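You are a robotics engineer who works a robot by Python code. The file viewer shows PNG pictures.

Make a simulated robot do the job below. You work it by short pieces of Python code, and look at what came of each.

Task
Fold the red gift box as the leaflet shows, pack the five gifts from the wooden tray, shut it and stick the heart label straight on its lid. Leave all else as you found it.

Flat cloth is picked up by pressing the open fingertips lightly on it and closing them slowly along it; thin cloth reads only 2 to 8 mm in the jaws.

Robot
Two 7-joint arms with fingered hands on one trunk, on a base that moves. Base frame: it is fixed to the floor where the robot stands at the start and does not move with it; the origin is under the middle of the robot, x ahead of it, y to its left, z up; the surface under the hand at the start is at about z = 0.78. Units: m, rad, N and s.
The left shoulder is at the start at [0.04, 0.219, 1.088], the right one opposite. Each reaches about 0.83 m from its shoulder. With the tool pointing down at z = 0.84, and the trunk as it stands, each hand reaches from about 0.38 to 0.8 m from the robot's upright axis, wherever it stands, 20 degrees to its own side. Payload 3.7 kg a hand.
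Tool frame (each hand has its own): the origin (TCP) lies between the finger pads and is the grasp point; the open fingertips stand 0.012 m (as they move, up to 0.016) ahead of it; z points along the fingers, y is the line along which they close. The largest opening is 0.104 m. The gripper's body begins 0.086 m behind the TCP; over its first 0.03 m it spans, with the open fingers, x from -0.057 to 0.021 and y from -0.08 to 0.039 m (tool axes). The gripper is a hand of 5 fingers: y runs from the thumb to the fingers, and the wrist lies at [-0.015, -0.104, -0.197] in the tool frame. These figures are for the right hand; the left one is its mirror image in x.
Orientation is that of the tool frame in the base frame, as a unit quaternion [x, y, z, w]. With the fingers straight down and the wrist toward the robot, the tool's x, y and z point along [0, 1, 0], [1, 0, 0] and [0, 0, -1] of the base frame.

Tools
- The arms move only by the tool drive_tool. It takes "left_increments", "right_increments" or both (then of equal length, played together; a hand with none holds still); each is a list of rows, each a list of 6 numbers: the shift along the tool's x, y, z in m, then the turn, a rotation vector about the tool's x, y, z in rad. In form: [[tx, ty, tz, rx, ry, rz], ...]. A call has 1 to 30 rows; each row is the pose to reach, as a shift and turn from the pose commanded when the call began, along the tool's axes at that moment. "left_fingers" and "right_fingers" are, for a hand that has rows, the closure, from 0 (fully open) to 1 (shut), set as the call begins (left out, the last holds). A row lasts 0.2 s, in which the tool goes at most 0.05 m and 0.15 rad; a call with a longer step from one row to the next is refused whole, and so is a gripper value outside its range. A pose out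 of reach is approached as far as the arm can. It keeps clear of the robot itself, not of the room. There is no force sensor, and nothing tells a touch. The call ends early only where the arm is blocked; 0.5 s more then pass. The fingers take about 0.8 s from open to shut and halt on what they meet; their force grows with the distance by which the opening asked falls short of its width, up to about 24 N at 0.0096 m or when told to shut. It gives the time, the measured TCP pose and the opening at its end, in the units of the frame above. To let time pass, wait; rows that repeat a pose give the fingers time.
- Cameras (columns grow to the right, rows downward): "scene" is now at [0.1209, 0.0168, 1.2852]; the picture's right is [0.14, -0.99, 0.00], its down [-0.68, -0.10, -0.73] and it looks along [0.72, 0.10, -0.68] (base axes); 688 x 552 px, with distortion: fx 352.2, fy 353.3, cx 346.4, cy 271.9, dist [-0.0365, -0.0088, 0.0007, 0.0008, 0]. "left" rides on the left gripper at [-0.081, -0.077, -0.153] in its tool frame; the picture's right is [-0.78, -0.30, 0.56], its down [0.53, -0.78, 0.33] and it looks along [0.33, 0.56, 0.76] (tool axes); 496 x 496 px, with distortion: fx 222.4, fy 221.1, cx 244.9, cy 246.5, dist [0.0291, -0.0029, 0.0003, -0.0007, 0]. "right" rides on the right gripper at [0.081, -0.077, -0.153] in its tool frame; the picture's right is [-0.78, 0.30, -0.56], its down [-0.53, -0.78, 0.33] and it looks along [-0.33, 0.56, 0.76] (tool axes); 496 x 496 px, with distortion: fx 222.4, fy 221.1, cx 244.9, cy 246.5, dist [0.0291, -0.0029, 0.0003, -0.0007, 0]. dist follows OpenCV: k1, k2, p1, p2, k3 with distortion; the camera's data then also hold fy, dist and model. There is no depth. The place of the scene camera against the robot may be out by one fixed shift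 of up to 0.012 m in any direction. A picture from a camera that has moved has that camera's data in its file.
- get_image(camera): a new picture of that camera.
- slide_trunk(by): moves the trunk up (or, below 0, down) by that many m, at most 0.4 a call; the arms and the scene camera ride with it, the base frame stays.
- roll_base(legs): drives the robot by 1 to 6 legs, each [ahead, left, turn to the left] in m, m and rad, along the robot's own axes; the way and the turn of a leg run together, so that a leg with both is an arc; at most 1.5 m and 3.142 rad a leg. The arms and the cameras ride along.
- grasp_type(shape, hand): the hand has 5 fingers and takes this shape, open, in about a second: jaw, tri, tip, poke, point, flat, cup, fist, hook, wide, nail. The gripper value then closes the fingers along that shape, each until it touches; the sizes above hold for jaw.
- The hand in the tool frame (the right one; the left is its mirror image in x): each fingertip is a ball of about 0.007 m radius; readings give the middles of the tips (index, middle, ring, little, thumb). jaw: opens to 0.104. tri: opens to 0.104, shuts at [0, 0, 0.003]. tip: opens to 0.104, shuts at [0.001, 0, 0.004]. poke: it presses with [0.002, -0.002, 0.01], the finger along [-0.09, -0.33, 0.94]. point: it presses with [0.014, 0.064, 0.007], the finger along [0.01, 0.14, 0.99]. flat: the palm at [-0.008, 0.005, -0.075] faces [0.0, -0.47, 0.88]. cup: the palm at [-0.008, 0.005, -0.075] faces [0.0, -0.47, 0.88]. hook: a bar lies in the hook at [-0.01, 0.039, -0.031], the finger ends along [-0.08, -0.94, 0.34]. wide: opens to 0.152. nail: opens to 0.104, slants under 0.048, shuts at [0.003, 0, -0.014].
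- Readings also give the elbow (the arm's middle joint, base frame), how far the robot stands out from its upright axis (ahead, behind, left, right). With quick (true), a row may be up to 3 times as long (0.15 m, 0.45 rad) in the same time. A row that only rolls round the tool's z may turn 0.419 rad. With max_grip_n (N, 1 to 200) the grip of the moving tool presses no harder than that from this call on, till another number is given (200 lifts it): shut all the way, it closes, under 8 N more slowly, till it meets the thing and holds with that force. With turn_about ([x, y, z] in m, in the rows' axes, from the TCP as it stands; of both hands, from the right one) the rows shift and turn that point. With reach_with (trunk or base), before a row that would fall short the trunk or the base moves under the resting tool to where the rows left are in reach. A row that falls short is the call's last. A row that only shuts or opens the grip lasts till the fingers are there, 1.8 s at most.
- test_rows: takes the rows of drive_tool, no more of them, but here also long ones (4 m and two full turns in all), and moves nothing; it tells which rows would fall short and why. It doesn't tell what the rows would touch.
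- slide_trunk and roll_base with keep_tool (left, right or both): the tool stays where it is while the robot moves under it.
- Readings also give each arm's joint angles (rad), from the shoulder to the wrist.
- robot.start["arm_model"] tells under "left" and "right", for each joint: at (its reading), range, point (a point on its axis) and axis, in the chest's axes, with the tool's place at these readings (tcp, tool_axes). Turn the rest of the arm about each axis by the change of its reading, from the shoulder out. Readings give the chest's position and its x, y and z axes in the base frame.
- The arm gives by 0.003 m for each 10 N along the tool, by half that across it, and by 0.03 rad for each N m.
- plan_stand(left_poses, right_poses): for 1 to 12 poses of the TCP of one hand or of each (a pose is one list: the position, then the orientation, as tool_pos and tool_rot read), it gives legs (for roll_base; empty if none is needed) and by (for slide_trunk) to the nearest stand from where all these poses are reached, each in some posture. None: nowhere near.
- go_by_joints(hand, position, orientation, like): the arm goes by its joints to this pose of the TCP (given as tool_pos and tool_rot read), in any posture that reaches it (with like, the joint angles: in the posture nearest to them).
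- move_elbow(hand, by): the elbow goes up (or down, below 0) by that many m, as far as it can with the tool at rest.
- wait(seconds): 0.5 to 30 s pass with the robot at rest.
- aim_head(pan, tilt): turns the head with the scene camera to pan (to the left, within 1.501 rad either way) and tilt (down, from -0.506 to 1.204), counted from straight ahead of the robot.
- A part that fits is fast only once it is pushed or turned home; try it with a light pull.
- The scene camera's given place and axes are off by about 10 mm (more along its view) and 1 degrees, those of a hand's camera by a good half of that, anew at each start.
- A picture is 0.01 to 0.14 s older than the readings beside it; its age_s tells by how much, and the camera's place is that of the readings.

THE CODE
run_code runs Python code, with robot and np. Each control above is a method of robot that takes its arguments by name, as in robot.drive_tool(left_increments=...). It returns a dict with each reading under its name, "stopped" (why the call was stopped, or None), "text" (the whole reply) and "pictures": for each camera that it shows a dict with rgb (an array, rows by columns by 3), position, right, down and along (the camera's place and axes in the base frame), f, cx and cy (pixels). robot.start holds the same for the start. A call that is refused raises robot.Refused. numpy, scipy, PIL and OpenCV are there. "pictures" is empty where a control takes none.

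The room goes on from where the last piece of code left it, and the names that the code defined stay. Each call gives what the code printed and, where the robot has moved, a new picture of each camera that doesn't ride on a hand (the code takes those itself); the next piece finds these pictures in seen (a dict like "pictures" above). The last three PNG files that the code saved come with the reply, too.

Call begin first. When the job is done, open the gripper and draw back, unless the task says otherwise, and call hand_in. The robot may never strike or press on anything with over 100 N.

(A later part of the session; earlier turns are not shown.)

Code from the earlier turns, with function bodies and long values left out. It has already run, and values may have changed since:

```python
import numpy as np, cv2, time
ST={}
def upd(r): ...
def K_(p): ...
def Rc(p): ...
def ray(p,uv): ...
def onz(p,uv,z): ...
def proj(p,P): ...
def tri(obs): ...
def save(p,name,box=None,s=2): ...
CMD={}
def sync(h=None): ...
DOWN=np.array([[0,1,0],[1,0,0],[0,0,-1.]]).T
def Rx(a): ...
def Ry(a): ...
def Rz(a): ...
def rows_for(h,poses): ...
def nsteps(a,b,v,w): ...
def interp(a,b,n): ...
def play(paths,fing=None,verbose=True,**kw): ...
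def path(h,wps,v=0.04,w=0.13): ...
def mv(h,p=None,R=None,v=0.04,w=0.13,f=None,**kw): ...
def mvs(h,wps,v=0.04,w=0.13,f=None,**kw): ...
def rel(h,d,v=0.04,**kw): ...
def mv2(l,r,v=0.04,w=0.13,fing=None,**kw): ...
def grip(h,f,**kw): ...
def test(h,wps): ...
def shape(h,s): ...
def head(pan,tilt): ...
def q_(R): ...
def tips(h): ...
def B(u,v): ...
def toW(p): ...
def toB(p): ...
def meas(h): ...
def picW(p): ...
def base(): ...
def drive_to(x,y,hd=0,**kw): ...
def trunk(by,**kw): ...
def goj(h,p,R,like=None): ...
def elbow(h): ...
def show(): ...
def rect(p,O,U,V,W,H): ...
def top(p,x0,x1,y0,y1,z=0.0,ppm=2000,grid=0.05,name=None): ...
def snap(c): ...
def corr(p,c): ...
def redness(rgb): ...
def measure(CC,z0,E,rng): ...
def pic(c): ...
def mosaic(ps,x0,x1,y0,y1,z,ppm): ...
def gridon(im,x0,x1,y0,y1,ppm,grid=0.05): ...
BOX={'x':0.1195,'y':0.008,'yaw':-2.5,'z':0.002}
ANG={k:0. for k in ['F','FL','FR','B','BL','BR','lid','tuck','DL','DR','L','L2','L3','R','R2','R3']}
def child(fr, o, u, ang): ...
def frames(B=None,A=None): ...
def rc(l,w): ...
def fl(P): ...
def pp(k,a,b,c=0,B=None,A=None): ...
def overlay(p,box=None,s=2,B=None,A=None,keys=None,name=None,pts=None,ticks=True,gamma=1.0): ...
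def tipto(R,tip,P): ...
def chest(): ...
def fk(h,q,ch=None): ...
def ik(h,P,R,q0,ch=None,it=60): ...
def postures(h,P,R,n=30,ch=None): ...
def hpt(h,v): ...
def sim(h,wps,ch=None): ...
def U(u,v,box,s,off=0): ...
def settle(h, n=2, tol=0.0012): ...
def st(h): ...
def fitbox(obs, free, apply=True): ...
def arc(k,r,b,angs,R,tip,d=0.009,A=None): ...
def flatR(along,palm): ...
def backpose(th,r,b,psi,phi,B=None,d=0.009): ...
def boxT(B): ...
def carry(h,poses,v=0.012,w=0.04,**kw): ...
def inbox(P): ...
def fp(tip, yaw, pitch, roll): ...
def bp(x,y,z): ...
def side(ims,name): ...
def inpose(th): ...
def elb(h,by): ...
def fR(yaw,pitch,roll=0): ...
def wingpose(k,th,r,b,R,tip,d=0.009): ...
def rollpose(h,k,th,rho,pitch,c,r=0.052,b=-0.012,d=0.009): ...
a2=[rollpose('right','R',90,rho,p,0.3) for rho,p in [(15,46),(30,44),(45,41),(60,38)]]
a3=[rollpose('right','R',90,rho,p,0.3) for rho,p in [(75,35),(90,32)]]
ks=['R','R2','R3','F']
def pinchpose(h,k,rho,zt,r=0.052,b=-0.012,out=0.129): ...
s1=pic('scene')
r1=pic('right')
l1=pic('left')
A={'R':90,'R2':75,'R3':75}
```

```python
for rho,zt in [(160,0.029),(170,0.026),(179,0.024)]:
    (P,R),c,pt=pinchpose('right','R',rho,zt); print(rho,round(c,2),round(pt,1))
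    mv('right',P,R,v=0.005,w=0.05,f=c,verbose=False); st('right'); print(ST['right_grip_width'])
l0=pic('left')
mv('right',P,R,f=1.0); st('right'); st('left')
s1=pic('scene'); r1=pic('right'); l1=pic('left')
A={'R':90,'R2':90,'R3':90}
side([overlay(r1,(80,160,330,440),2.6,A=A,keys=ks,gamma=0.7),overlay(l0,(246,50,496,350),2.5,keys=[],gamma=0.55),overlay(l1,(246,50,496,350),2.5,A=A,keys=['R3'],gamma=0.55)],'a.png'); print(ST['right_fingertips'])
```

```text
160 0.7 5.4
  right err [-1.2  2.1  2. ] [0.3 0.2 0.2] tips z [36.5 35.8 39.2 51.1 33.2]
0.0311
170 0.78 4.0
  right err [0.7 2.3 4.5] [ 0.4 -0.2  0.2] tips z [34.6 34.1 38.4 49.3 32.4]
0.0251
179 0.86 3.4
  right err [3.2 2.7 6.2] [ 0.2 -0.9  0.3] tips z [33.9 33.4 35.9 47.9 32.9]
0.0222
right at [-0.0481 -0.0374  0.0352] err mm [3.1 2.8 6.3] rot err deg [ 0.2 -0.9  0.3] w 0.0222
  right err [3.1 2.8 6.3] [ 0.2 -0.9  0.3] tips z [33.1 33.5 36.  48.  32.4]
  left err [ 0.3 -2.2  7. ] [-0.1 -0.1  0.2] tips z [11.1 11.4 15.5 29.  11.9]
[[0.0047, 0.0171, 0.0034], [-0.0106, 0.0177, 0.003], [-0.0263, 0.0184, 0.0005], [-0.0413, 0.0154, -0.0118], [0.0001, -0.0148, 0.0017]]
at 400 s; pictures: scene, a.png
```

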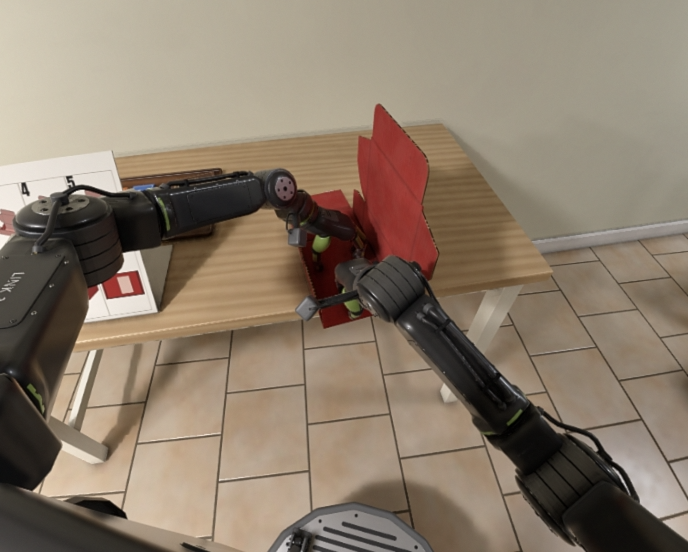

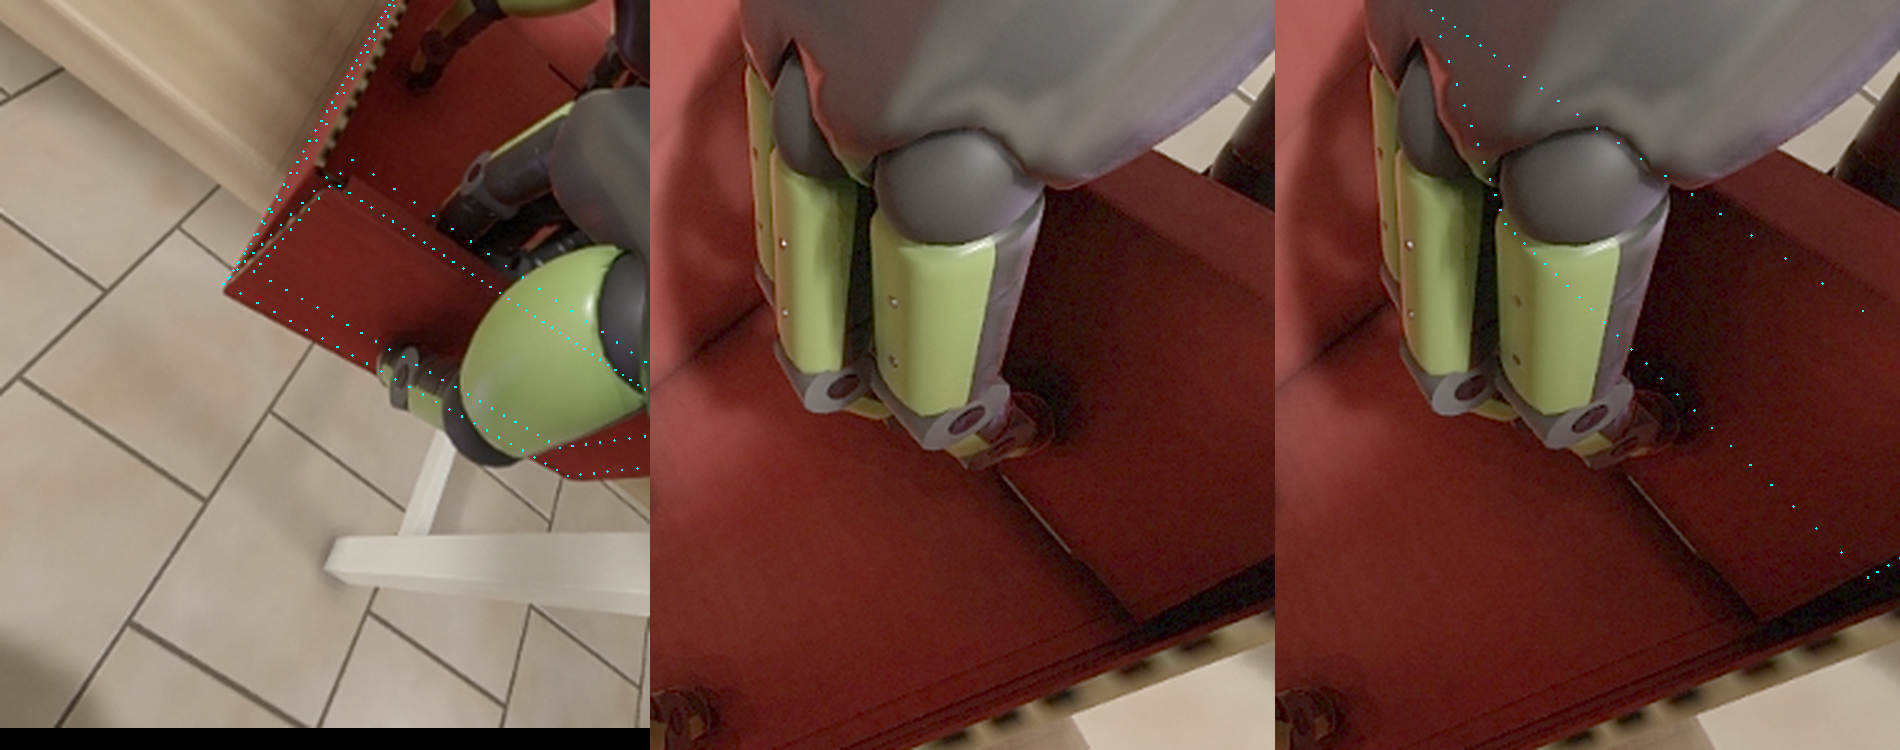

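```python
for i in range(4):
    rel('right',[0,0,0.0025],verbose=False); st('right'); print(ST['right_grip_width'])
    if ST['right_grip_width']<0.014: break
st('left'); r1=pic('right'); l1=pic('left')
side([overlay(r1,(80,160,330,440),2.6,A=A,keys=ks,gamma=0.7),overlay(l1,(246,50,496,350),2.5,A=A,keys=['R3'],gamma=0.55)],'a.png'); print(ST['right_fingertips'])
```

```text
right err [2.8 2.6 4.1] [ 0.2 -0.9  0.3] tips z [34.3 33.8 36.3 48.3 32.7]
0.0221
  right err [3.4 3.3 1.5] [ 0.2 -0.7  0.2] tips z [34.1 33.7 36.2 48.2 32.6]
0.0217
  right err [ 3.   3.  -0.6] [ 0.2 -0.4  0.2] tips z [32.7 34.  36.5 48.5 33.1]
0.0216
  right err [ 1.5  1.1 -2.1] [-0.1 -0.2  0.1] tips z [35.2 35.4 39.7 49.4 34.2]
0.0207
  left err [ 0.8 -1.4  6.7] [-0.2  0.   0. ] tips z [10.9 11.1 15.2 28.6 11.6]
[[0.007, 0.0161, 0.0026], [-0.0109, 0.0166, 0.0024], [-0.0275, 0.0169, -0.0018], [-0.0421, 0.0151, -0.0116], [0.0001, -0.0148, 0.0017]]
at 403 s; pictures: scene, a.png
```

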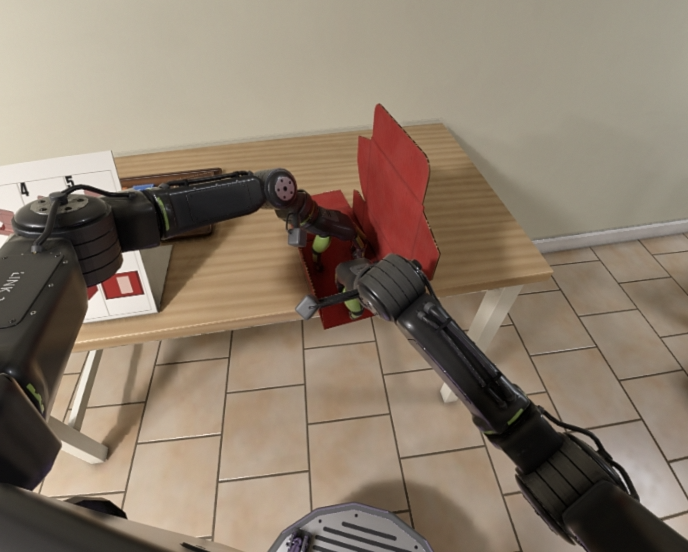

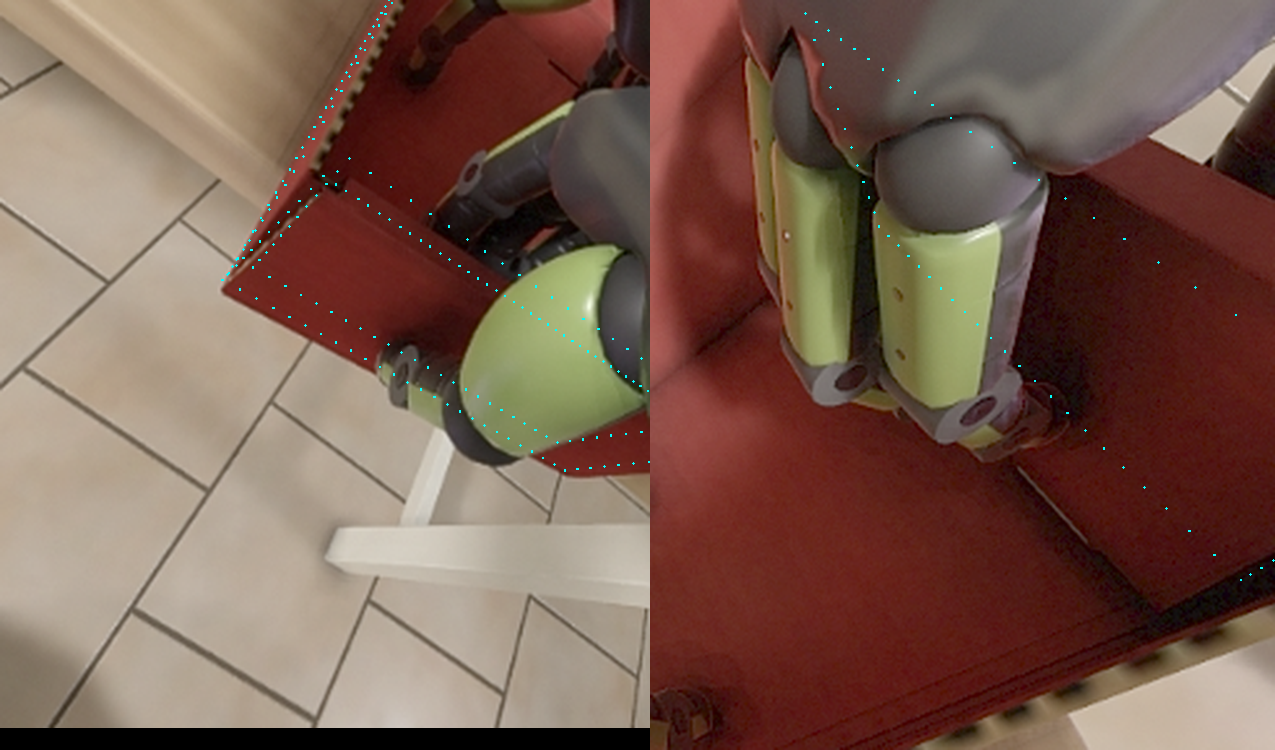

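```python
for i in range(5):
    rel('right',[0,0,0.002],verbose=False); st('right'); st('left'); print(ST['right_grip_width'])
    if ST['right_grip_width']<0.013 or tips('left')[:2,2].min()>0.0135: break
r1=pic('right'); l1=pic('left')
side([overlay(r1,(80,160,330,440),2.6,A=A,keys=ks,gamma=0.7),overlay(l1,(246,50,496,350),2.5,A=A,keys=['R3'],gamma=0.55)],'a.png'); print(ST['right_fingertips'])
```

```text
right err [ 0.5  1.9 -1.9] [-0.1 -0.2  0.1] tips z [36.2 37.5 41.1 52.  37. ]
  left err [ 1.1 -1.7  7.2] [-0.2 -0.1  0.2] tips z [11.4 11.7 15.8 29.2 12.1]
0.0139
  right err [ 0.4  1.6 -3.3] [-0.1 -0.2  0.1] tips z [37.3 39.  41.6 52.2 37.2]
  left err [ 2.2 -2.3  9. ] [-0.2 -0.1  0.2] tips z [13.2 13.5 17.6 31.  14.1]
0.0114
[[0.0084, 0.0087, 0.0028], [-0.01, 0.0102, 0.0012], [-0.0278, 0.0133, -0.0011], [-0.0418, 0.0109, -0.0119], [0.0011, -0.0126, 0.0016]]
at 406 s; pictures: scene, a.png
```

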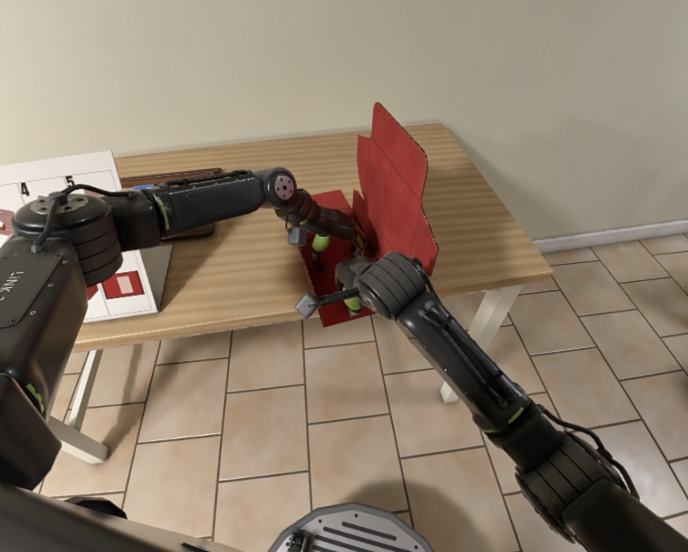

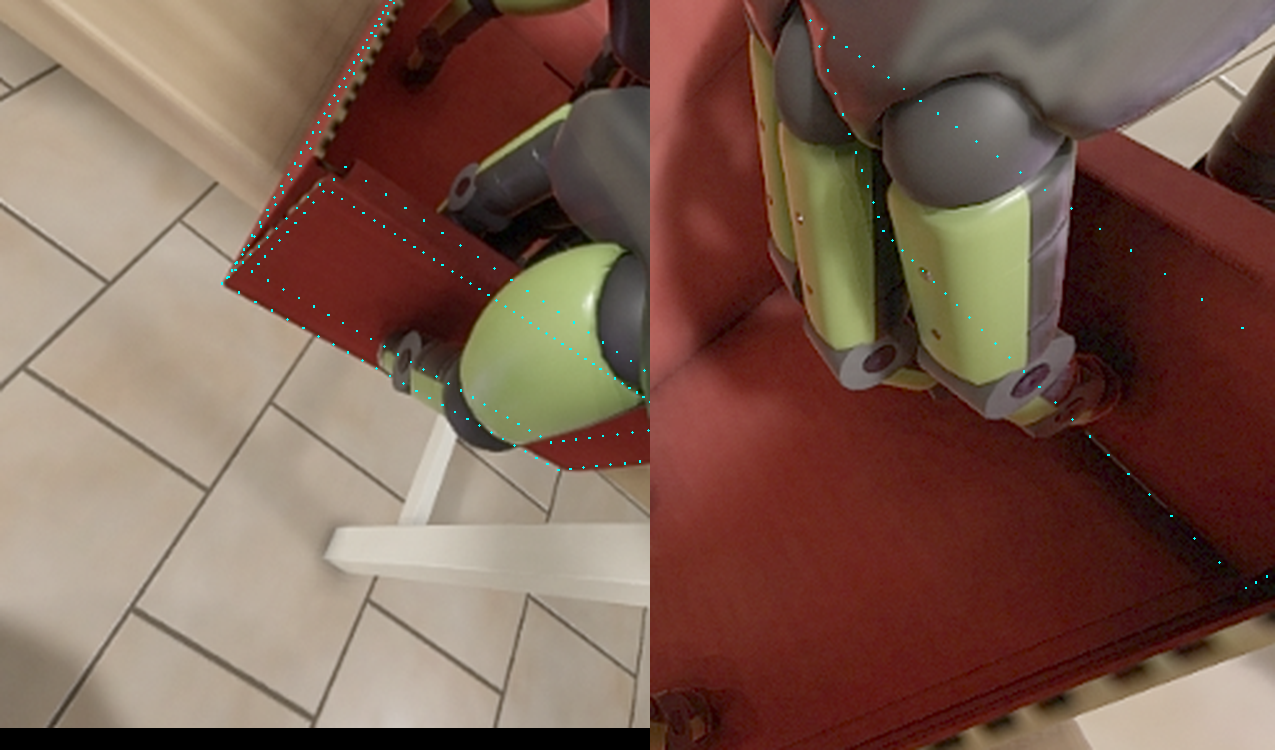

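```python
for i in range(4):
    rel('right',[0,0,-0.0028],verbose=False); st('right'); st('left'); print(ST['right_grip_width'])
r1=pic('right'); l1=pic('left')
side([overlay(r1,(80,160,330,440),2.6,A=A,keys=ks,gamma=0.7),overlay(l1,(246,50,496,350),2.5,A=A,keys=['R3'],gamma=0.55)],'a.png'); print(ST['right_fingertips'])
```

```text
right err [ 1.   2.  -0.7] [ 0.2 -0.1  0.2] tips z [36.6 38.3 41.7 51.7 36. ]
  left err [ 1.4 -1.6  7.7] [-0.2 -0.1  0.2] tips z [11.9 12.2 16.3 29.7 12.8]
0.0064
  right err [0.2 1.3 0.4] [ 0.1 -0.2  0.2] tips z [34.9 36.6 40.1 50.1 34.2]
  left err [ 2.1 -1.5  6.6] [-0.3 -0.2  0.2] tips z [10.8 11.1 15.3 28.7 11.7]
0.0063
  right err [0.2 1.4 2.8] [ 0.2 -0.4  0.2] tips z [34.6 36.2 39.7 49.7 33.8]
  left err [ 2.  -1.3  6.6] [-0.3 -0.2  0.2] tips z [10.8 11.1 15.3 28.7 11.7]
0.0064
  right err [-0.2  1.3  4.2] [-0.  -0.6  0.2] tips z [33.9 34.9 38.4 48.4 32.4]
  left err [ 1.9 -1.   6.5] [-0.3 -0.3  0.3] tips z [10.7 11.1 15.2 28.7 11.6]
0.0065
[[0.0058, 0.0064, 0.0024], [-0.0107, 0.0082, 0.0016], [-0.0274, 0.0114, -0.0017], [-0.0423, 0.0102, -0.0118], [0.0003, -0.0106, 0.0028]]
at 408 s; pictures: scene, a.png
```

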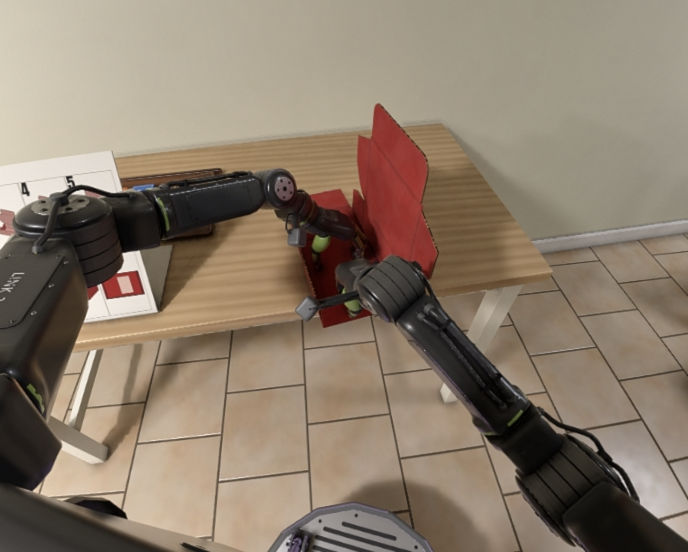

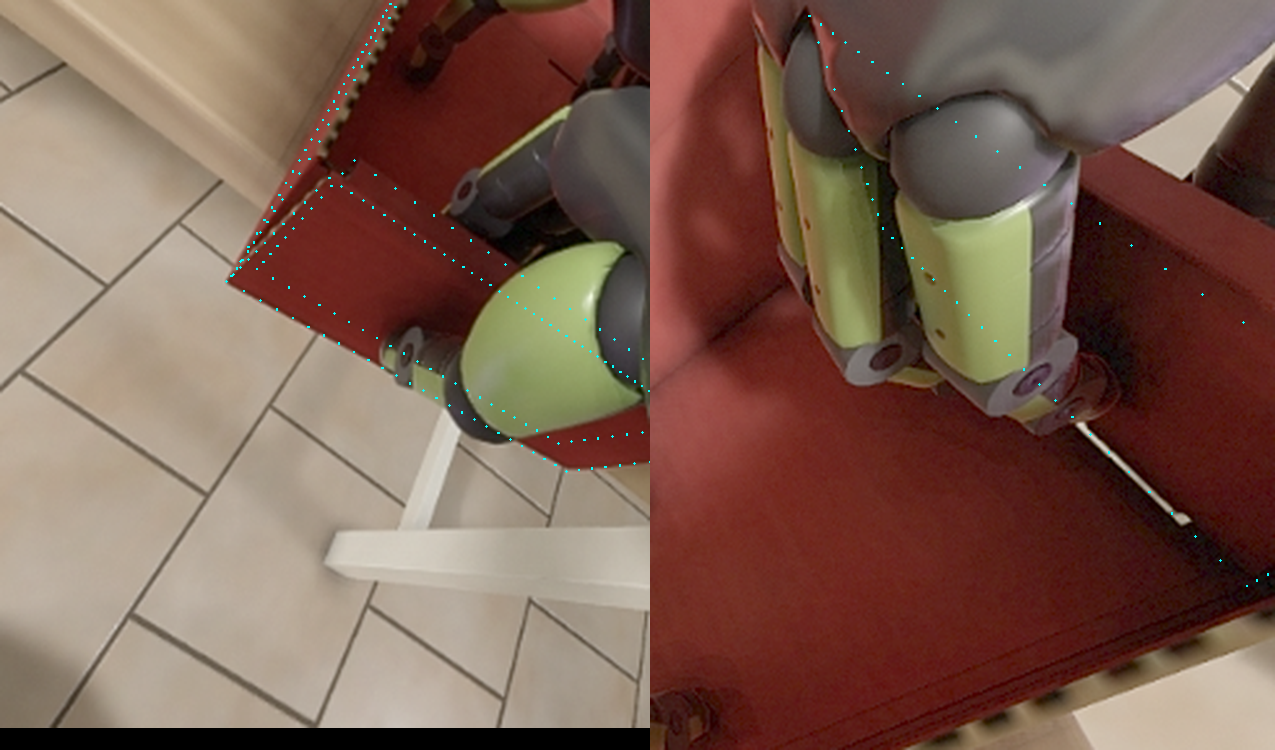

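```python
rel('right',[0,0,0.002],verbose=False)
for c in (0.9,0.82,0.65): grip('right',c)
l1=pic('left')
rel('right',[0,0,0.075],v=0.015)
mv('right',CMD['right'][0]+[-0.07,-0.03,0.0],Rz(10)@Ry(-15)@DOWN,v=0.025)
ANG.update(R=90,R2=90,R3=90,FR=90,BR=90)
s1=pic('scene'); r1=pic('right'); l2=pic('left')
side([overlay(r1,(50,100,330,440),2.3,keys=[],gamma=0.7),overlay(l2,(196,0,496,350),2.3,keys=[],gamma=0.55),overlay(s1,(280,180,480,400),3,keys=['F','B','R'])],'a.png')
```

```text
right at [-0.0512 -0.0381  0.033 ] err mm [ 0.   2.1 -0.7] rot err deg [-0.1 -0.3  0.2] w 0.0123
right at [-0.0518 -0.0383  0.0327] err mm [-0.6  1.9 -1. ] rot err deg [-0.1 -0.3  0.2] w 0.0188
right at [-0.0517 -0.0381  0.0328] err mm [-0.4  2.1 -0.9] rot err deg [-0.1 -0.3  0.2] w 0.0343
right at [-0.052  -0.0395  0.1093] err mm [-0.8  0.7  0.6] rot err deg [-0.1 -0.3  0.2] w 0.0345
right at [-0.1212 -0.0704  0.1095] err mm [ 0.  -0.2  0.8] rot err deg [-0.2  0.1 -0.2] w 0.0345
at 414 s; pictures: scene, a.png
```

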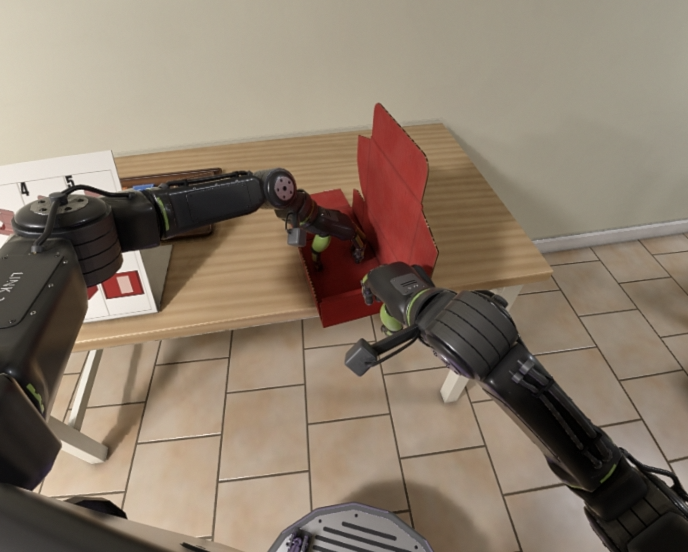

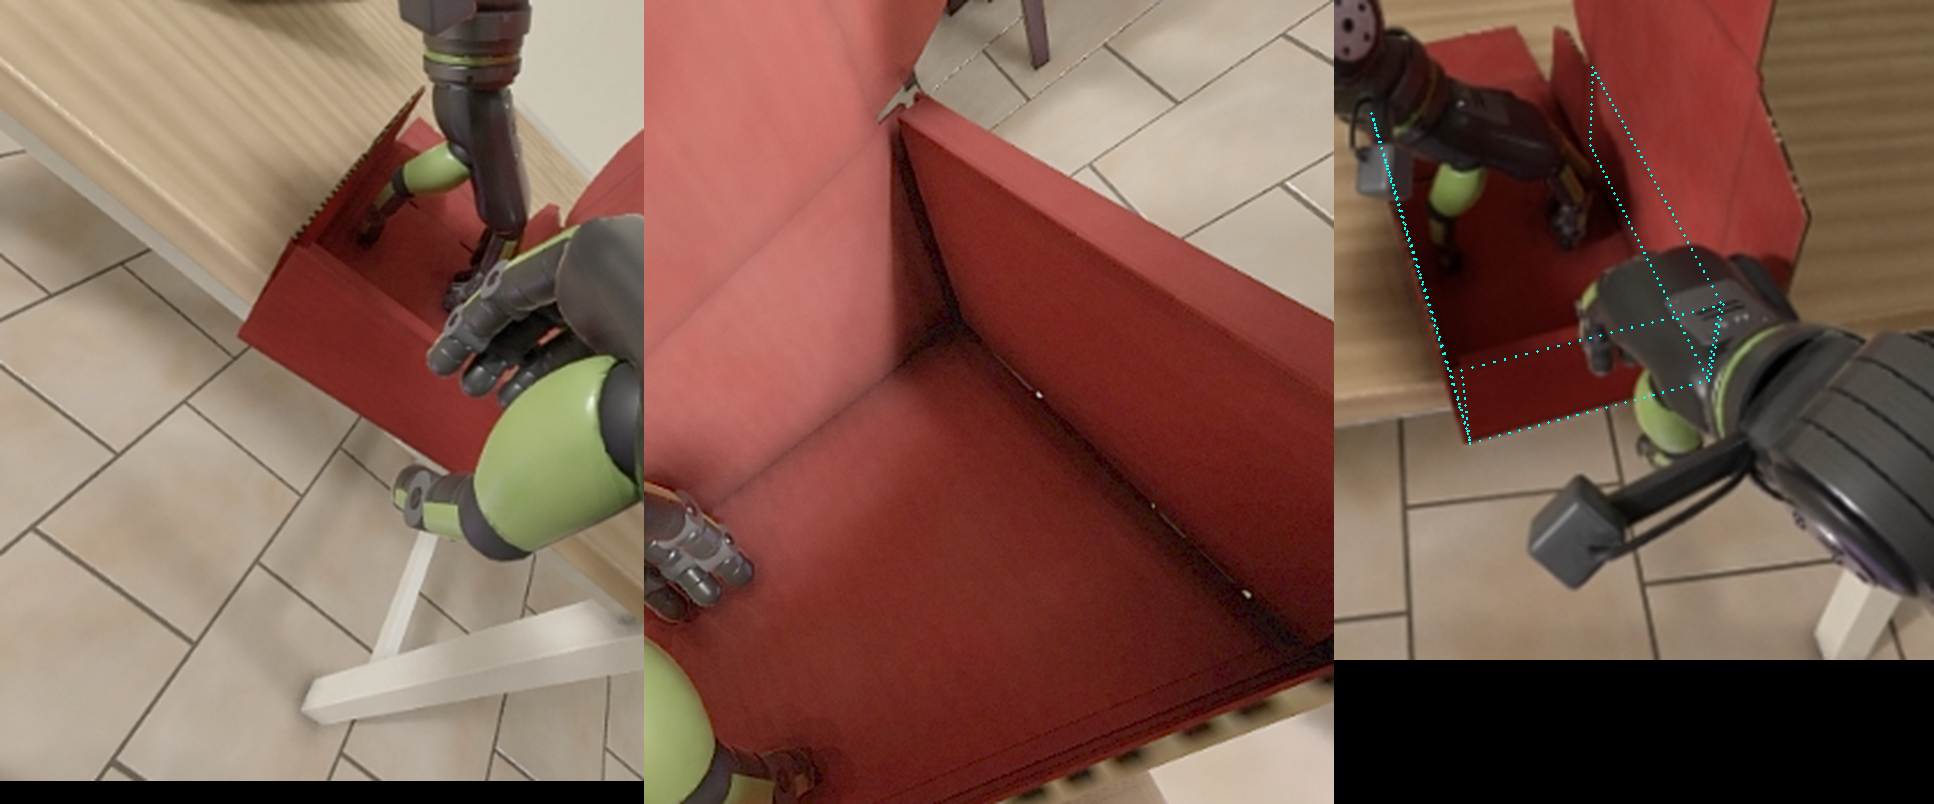

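```python
mv('left',bp(-0.018,0.02,0.12),v=0.02)
mvs('left',[([0.0,0.08,0.16],Rz(-70)@DOWN),([-0.12,0.27,0.24],Rz(-40)@DOWN)])
drive_to(-0.5246,0.059,0,keep_tool='right'); drive_to(-0.40,-0.10,0,keep_tool='right')
head(0,0.9); show()
ANG['F']=88
RR=Rz(BOX['yaw']+90)@DOWN
mv('right',bp(-0.015,-0.114,0.11),RR,f=0.6); settle('right')
s=pic('scene'); r=pic('right')
side([overlay(s,(180,100,480,400),2.6),overlay(r,None,1.6)],'a.png'); show()
```

```text
left at [ 0.0827 -0.0344  0.1224] err mm [-0.4 -2.9  2.4] rot err deg [-0.   0.   0.2] w 0.0682
left at [-0.123   0.268   0.2456] err mm [-3.  -2.   5.6] rot err deg [ 0.2 -0.2  0. ] w 0.0682
base [-0.5228  0.0596 -0.0611] None
base [-0.4979  0.0284 -0.0611] None
left [-0.2248  0.388   0.2444] J [1.979, 1.993, -1.525, 2.478, 1.644, -1.33, 0.248] elb [-0.5647  0.5454  0.3287] jaw 0.0682
right [-0.1237 -0.0698  0.1091] J [0.29, 0.508, -0.731, 2.51, 0.003, -1.634, 0.749] elb [-0.3675 -0.3291  0.1058] jaw 0.0345
base [-0.4979  0.0285 -0.0611] chest [-0.5017  0.0303  0.3713]
right at [-0.0491 -0.0504  0.1088] err mm [ 0.8 -2.3 -1.2] rot err deg [-0.1  0.3  0.1] w 0.0403
left [-0.2225  0.3874  0.2431] J [1.979, 1.991, -1.525, 2.48, 1.644, -1.33, 0.25] elb [-0.5647  0.5454  0.3287] jaw 0.0682
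right [-0.0498 -0.0472  0.1094] J [0.576, 0.279, -0.656, 2.119, 0.23, -1.836, 0.684] elb [-0.28   -0.2645  0.1204] jaw 0.0403
base [-0.4979  0.0285 -0.0611] chest [-0.501   0.0321  0.3705]
at 429 s; pictures: scene, a.png
```

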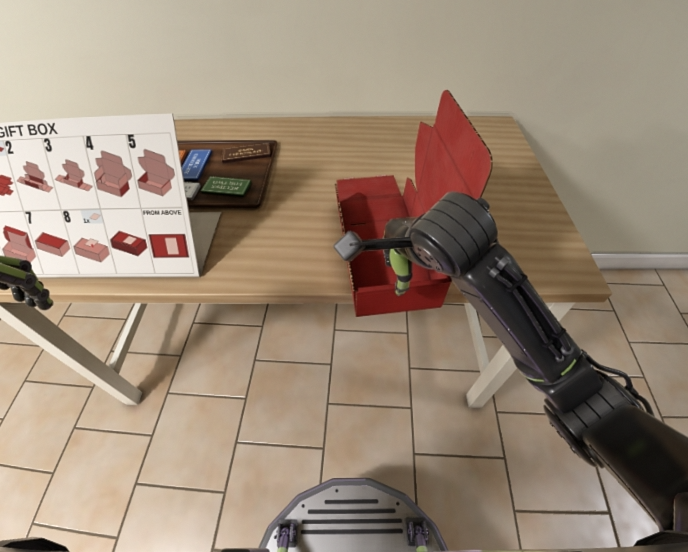

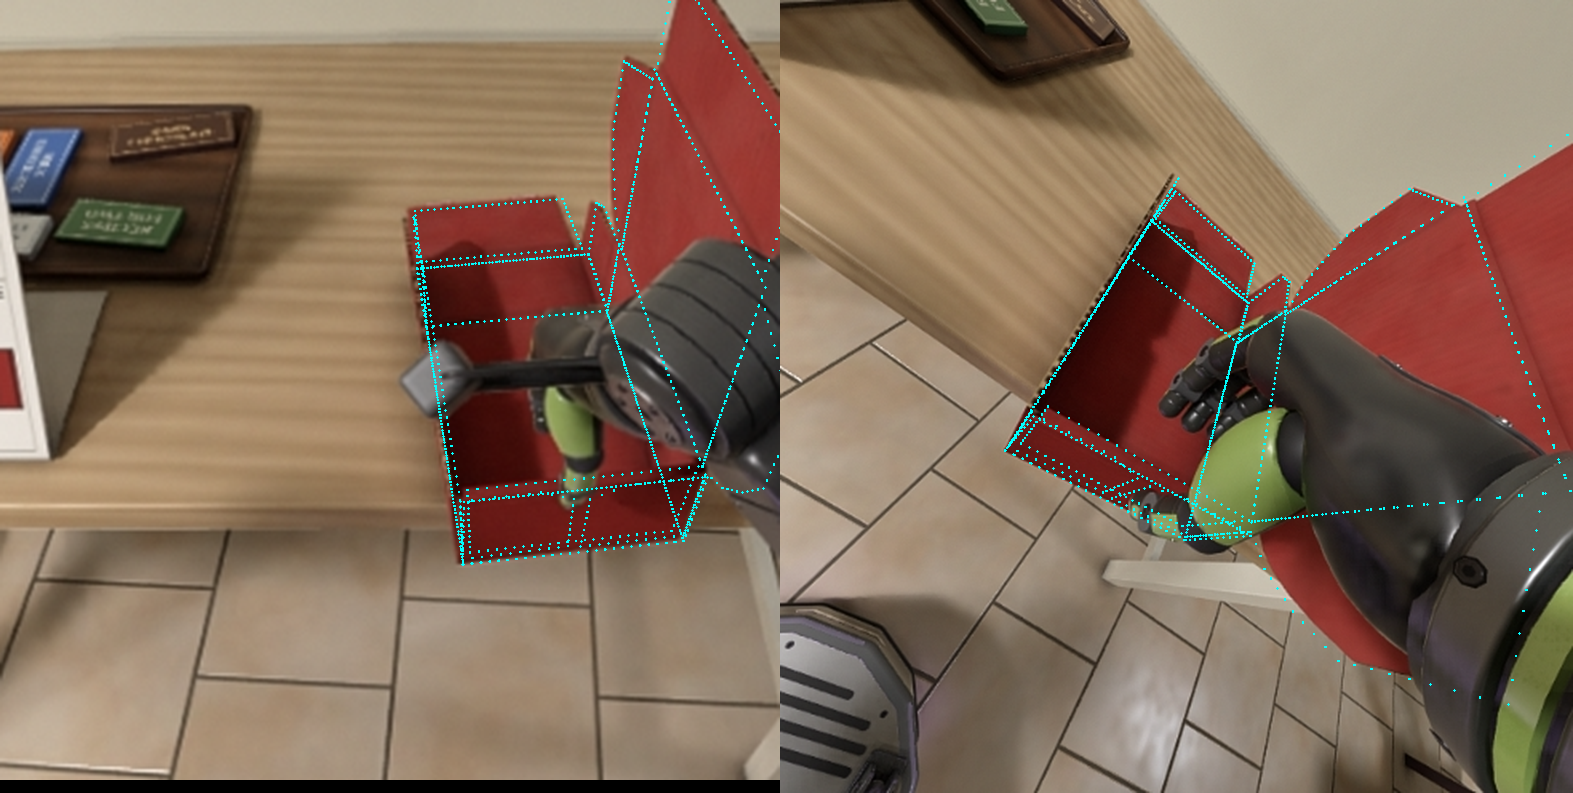

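```python
mv('right',bp(-0.015,-0.114,0.05),v=0.015)
grip('right',1); print(ST['right_fingertips'])
carry('right',[(BOX['x'],BOX['y'],BOX['yaw'],0.004),(0.11,-0.07,-70,0.004),(0.12,-0.10,-45,0.002)])
s=pic('scene'); overlay(s,(180,60,620,400),2.6,name='a.png'); show()
```

```text
right at [-0.0488 -0.044   0.0518] err mm [1.1 4.2 1.8] rot err deg [ 0.4 -0.5 -0.4] w 0.0403
right at [-0.0488 -0.0438  0.0518] err mm [1.  4.3 1.8] rot err deg [ 0.4 -0.5 -0.3] w 0.0033
[[0.0064, 0.007, 0.0049], [-0.0114, 0.0056, 0.0038], [-0.0278, 0.0061, 0.0007], [-0.0441, 0.0046, -0.0125], [0.0009, -0.0128, 0.0023]]
right at [ 0.0295 -0.1679  0.0521] err mm [0.7 2.1 0.1] rot err deg [ 0.5 -0.2 -0.2] w 0.0005
left [-0.2223  0.3871  0.2432] J [1.979, 1.993, -1.525, 2.478, 1.644, -1.33, 0.248] elb [-0.5647  0.5454  0.3287] jaw 0.0682
right [ 0.0295 -0.1679  0.0521] J [0.625, 0.625, -0.503, 1.625, 1.031, -1.272, -0.318] elb [-0.2937 -0.3676  0.1684] jaw 0.0005
base [-0.4979  0.0285 -0.0611] chest [-0.5005  0.0315  0.3705]
at 438 s; pictures: scene, a.png
```

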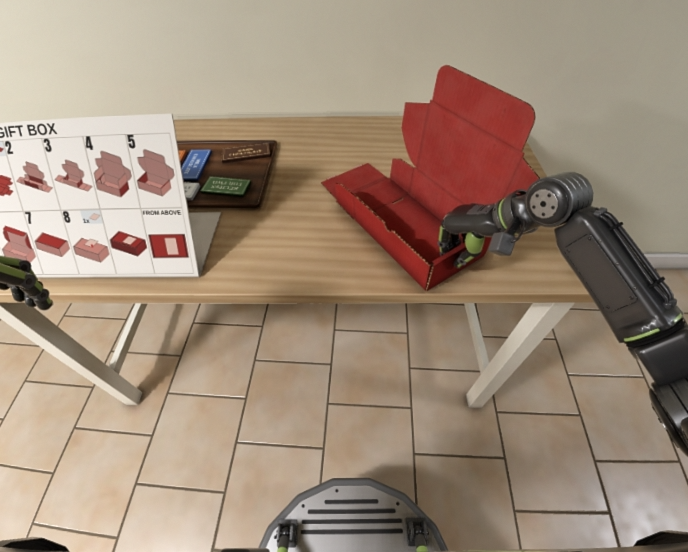

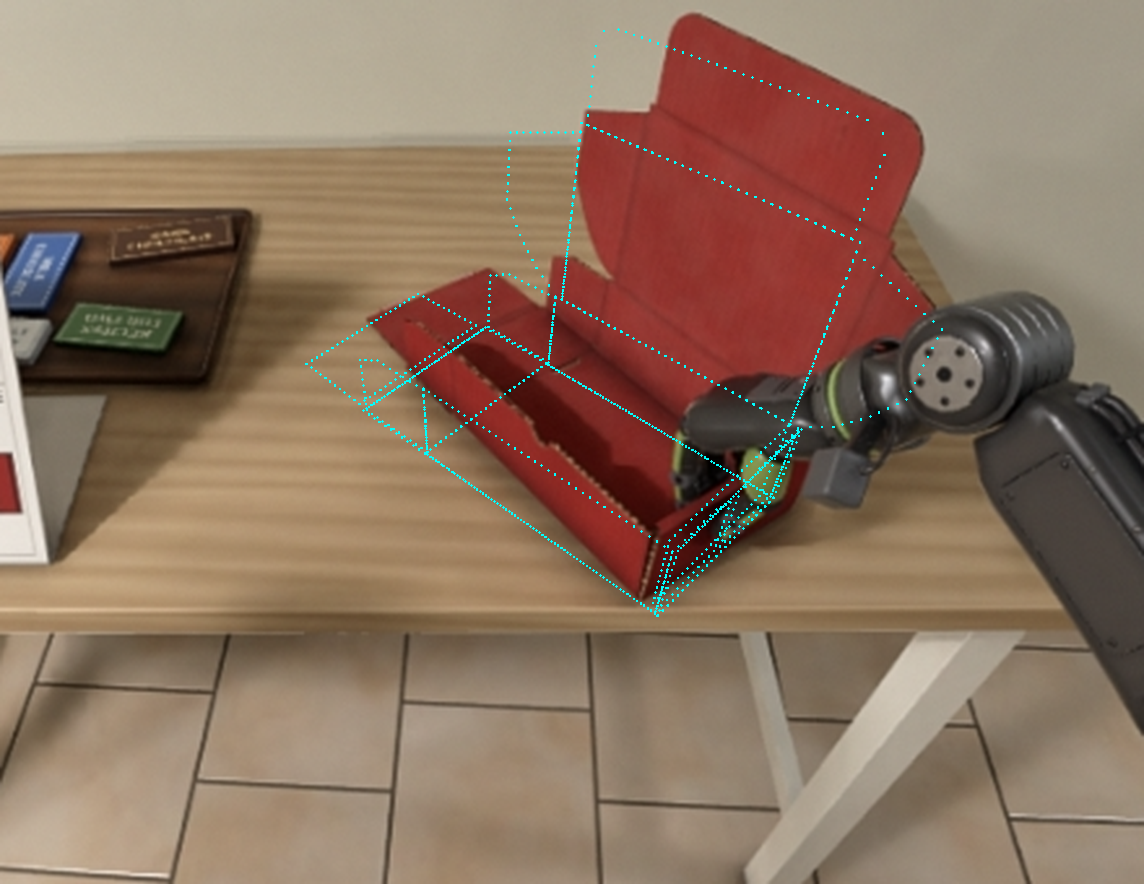

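```python
b=(180,60); BOX['yaw']=-58
fitbox([(s,'L3',0.075,0.0725,U(367,320,b,2.6)),(s,'L3',0.075,-0.0725,U(489,268,b,2.6)),(s,'base',-0.0785,-0.1185,U(644,598,b,2.6)),(s,'DL',0.066,-0.123,U(586,111,b,2.6))],['x','y','yaw','B'])
drive_to(-0.40,-0.12,0,keep_tool='right')
carry('right',[(0.12,-0.13,-25),(0.10,-0.13,10)])
s=pic('scene'); overlay(s,(130,60,570,400),2.6,name='a.png'); show()
```

```text
{'x': 0.1383, 'y': -0.1202, 'yaw': -56.2969, 'B': 87.8881} res px [ 0.1 -0.3 -0.2 -0.1  0.1  0.1  0.1  0.2]
base [-0.4063 -0.1127 -0.3475] None
right at [ 0.1001 -0.2455  0.0522] err mm [0.2 1.4 0.9] rot err deg [-0.1 -0.   0.1] w 0.0004
left [-0.1229  0.2416  0.2434] J [1.979, 1.993, -1.525, 2.478, 1.644, -1.33, 0.248] elb [-0.4662  0.3992  0.3273] jaw 0.0682
right [ 0.1001 -0.2455  0.0522] J [0.93, 0.414, -0.745, 1.185, 1.477, -1.677, -1.395] elb [-0.1168 -0.4522  0.2078] jaw 0.0004
base [-0.4063 -0.1126 -0.3475] chest [-0.4013 -0.1154  0.371 ]
at 450 s; pictures: scene, a.png
```

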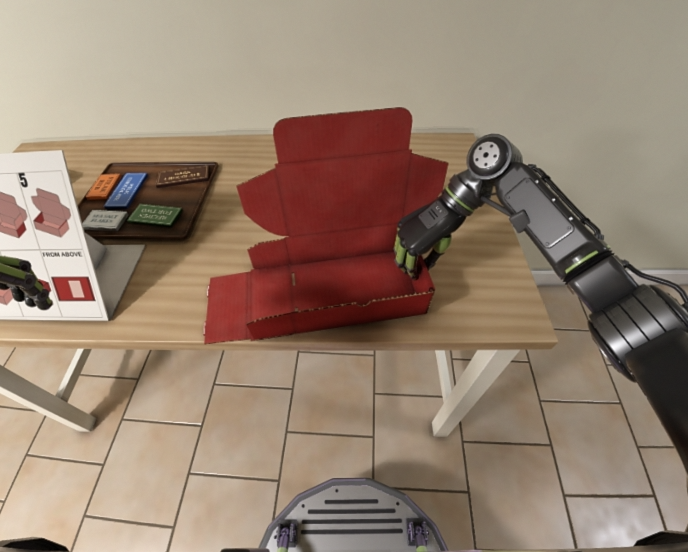

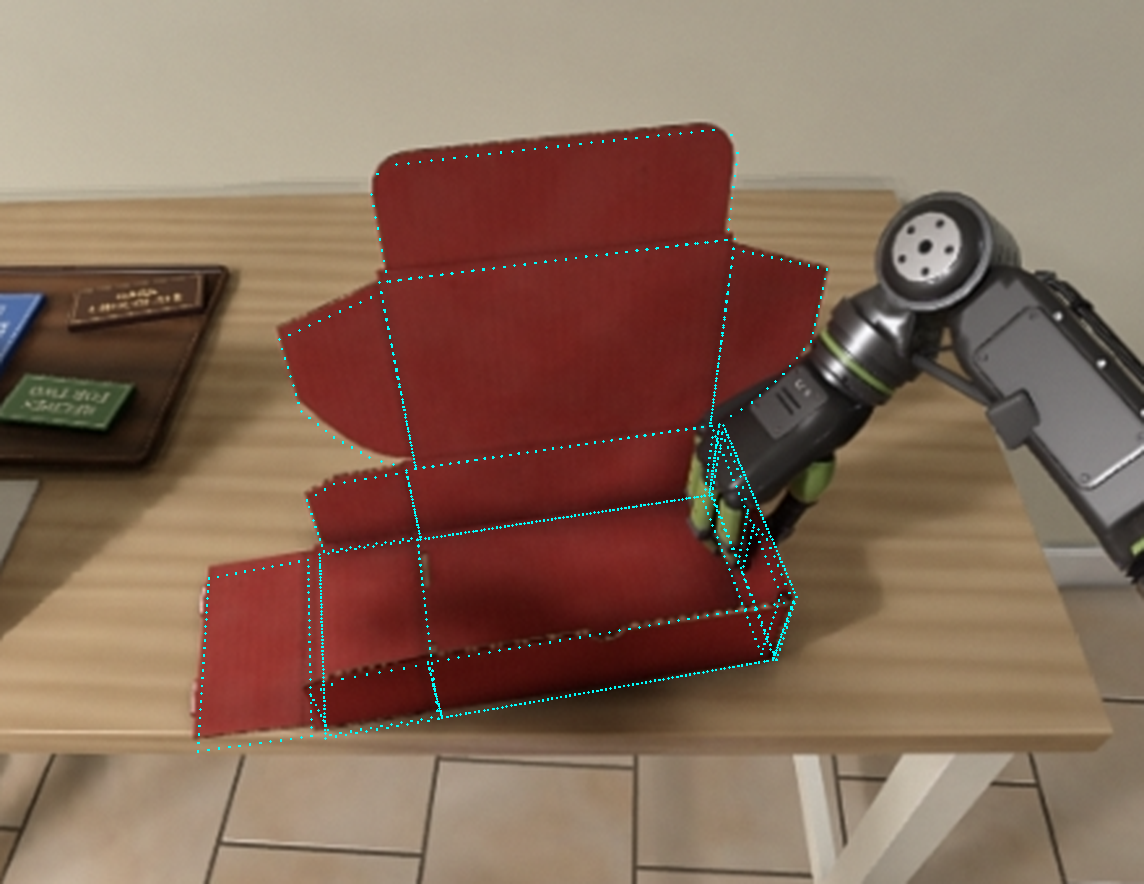

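```python
b=(130,60)
fitbox([(s,'L3',0.075,0.0725,U(194,739,b,2.6)),(s,'L3',0.075,-0.0725,U(209,565,b,2.6)),(s,'base',-0.0785,-0.1185,U(777,658,b,2.6)),(s,'DL',0.066,-0.123,U(277,326,b,2.6)),(s,'DR',0.066,0.123,U(829,266,b,2.6))],['x','y','yaw','B'])
rel('right',[0,0,-0.002],verbose=False); grip('right',0.6); rel('right',[0,0,0.065],v=0.02)
RR=Rz(BOX['yaw']+15)@DOWN
mvs('right',[(bp(-0.06,-0.09,0.115),Rz(70)@DOWN),(bp(-0.08,-0.045,0.11),RR)]); settle('right')
mv('right',bp(-0.08,-0.045,0.05),v=0.015); grip('right',1)
carry('right',[(0.10,-0.13,40),(0.08,-0.12,65)])
s=pic('scene'); overlay(s,(130,60,570,440),2.4,name='a.png'); show()
```

```text
{'x': 0.1037, 'y': -0.1284, 'yaw': 8.661, 'B': 86.7841} res px [ 0.4 -0.4  0.7  1.  -2.   0.3  1.7  0.6 -0.9  0.1]
right at [ 0.1003 -0.2466  0.0499] err mm [0.4 0.3 0.6] rot err deg [-0.1 -0.   0.1] w 0.0415
right at [ 0.0998 -0.2477  0.1131] err mm [-0.1 -0.8 -1.2] rot err deg [-0.1 -0.   0.1] w 0.0417
right at [ 0.03   -0.1832  0.111 ] err mm [-1.3  1.7  1. ] rot err deg [ 0.2  0.  -0.1] w 0.0417
right at [ 0.0321 -0.1858  0.0471] err mm [ 0.7 -0.8 -2.9] rot err deg [-0.5 -0.   0. ] w 0.0417
right at [ 0.0321 -0.1857  0.0471] err mm [ 0.8 -0.7 -2.9] rot err deg [-0.5 -0.   0. ] w 0.0043
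right at [ 0.0879 -0.2114  0.0503] err mm [0.9 0.1 0.3] rot err deg [-0.2  0.1  0.1] w 0.0019
left [-0.1233  0.2402  0.2445] J [1.979, 1.993, -1.525, 2.478, 1.644, -1.33, 0.248] elb [-0.4662  0.3992  0.3273] jaw 0.0682
right [ 0.0879 -0.2114  0.0503] J [0.808, 0.524, -0.789, 1.545, 1.319, -1.335, -0.726] elb [-0.1474 -0.4802  0.1878] jaw 0.0019
base [-0.4063 -0.1126 -0.3475] chest [-0.4017 -0.1156  0.371 ]
at 469 s; pictures: scene, a.png
```

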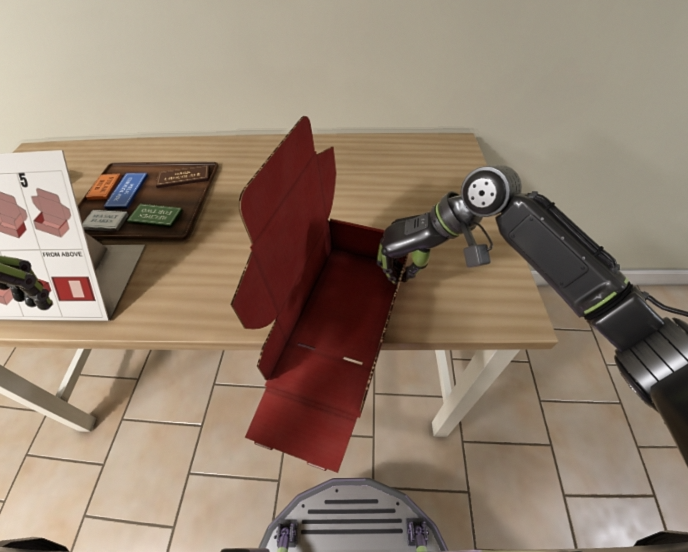

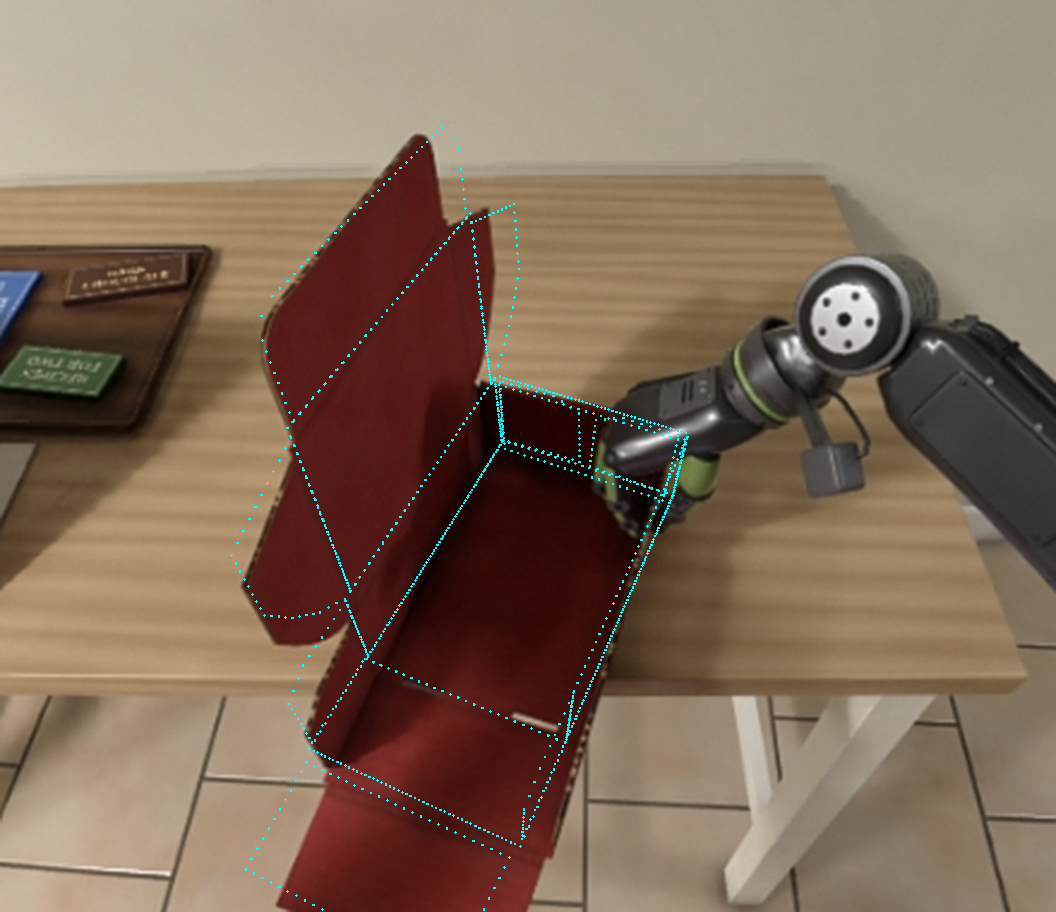

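```python
BOX['yaw']=71
fitbox([(s,'L3',0.075,0.0725,(338.5,472)),(s,'L3',0.075,-0.0725,(246,437.5)),(s,'DL',0.066,-0.123,U(243,586,b,2.4)),(s,'DR',0.066,0.123,U(487,209,b,2.4)),(s,'L',0.0755,0.079,U(553,858,b,2.4))],['x','y','yaw','B'])
carry('right',[(0.095,-0.12,84)])
grip('right',0.6); rel('right',[0,0,0.065],v=0.02)
mv('right',bp(-0.06,-0.02,0.115),Rz(84)@DOWN,f=0.35)
mv('left',[-0.13,0.33,0.12],Rz(-20)@DOWN)
drive_to(-0.49,-0.113,0,keep_tool='right'); drive_to(-0.49,-0.113,25,keep_tool='right'); drive_to(-0.495,-0.23,25,keep_tool='right')
head(-0.25,0.85)
s=pic('scene'); r=pic('right'); side([overlay(s,(150,60,480,440),2.4),overlay(r,None,1.8)],'a.png'); show()
```

```text
{'x': 0.0742, 'y': -0.1222, 'yaw': 70.4192, 'B': 85.4373} res px [-0.4  1.4 -0.6 -0.3  0.3 -0.3 -0.4  0.2  0.9 -1.1]
right at [ 0.1292 -0.2042  0.0492] err mm [ 0.8 -0.3 -0.8] rot err deg [-0.2  0.1 -0. ] w 0.0018
right at [ 0.1291 -0.2044  0.0493] err mm [ 0.7 -0.5 -0.7] rot err deg [-0.5  0.1 -0. ] w 0.0417
right at [ 0.1296 -0.2036  0.114 ] err mm [ 1.2  0.3 -1. ] rot err deg [-0.6 -0.  -0. ] w 0.0416
right at [ 0.1114 -0.1804  0.1145] err mm [ 2.8  1.4 -0.5] rot err deg [-0.2 -0.3 -0.2] w 0.0654
left at [-0.1334  0.3306  0.1211] err mm [-3.4  0.6  1.1] rot err deg [0.1 0.  0.3] w 0.0682
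base [-0.4892 -0.1178 -0.0038] None
base [-0.4856 -0.1147 24.6907] None
base [-0.4981 -0.2252 24.8626] None
left [-0.4378  0.2931  0.1211] J [1.909, 2.192, -1.929, 2.206, 1.574, -1.009, -0.354] elb [-0.8075  0.1632  0.3062] jaw 0.0682
right [ 0.1109 -0.1806  0.1148] J [0.949, 0.654, -0.674, 1.361, 1.346, -1.361, -0.63] elb [-0.0891 -0.4828  0.2352] jaw 0.067
base [-0.498  -0.2251 24.8626] chest [-0.4957 -0.2255  0.3699]
at 487 s; pictures: scene, a.png
```

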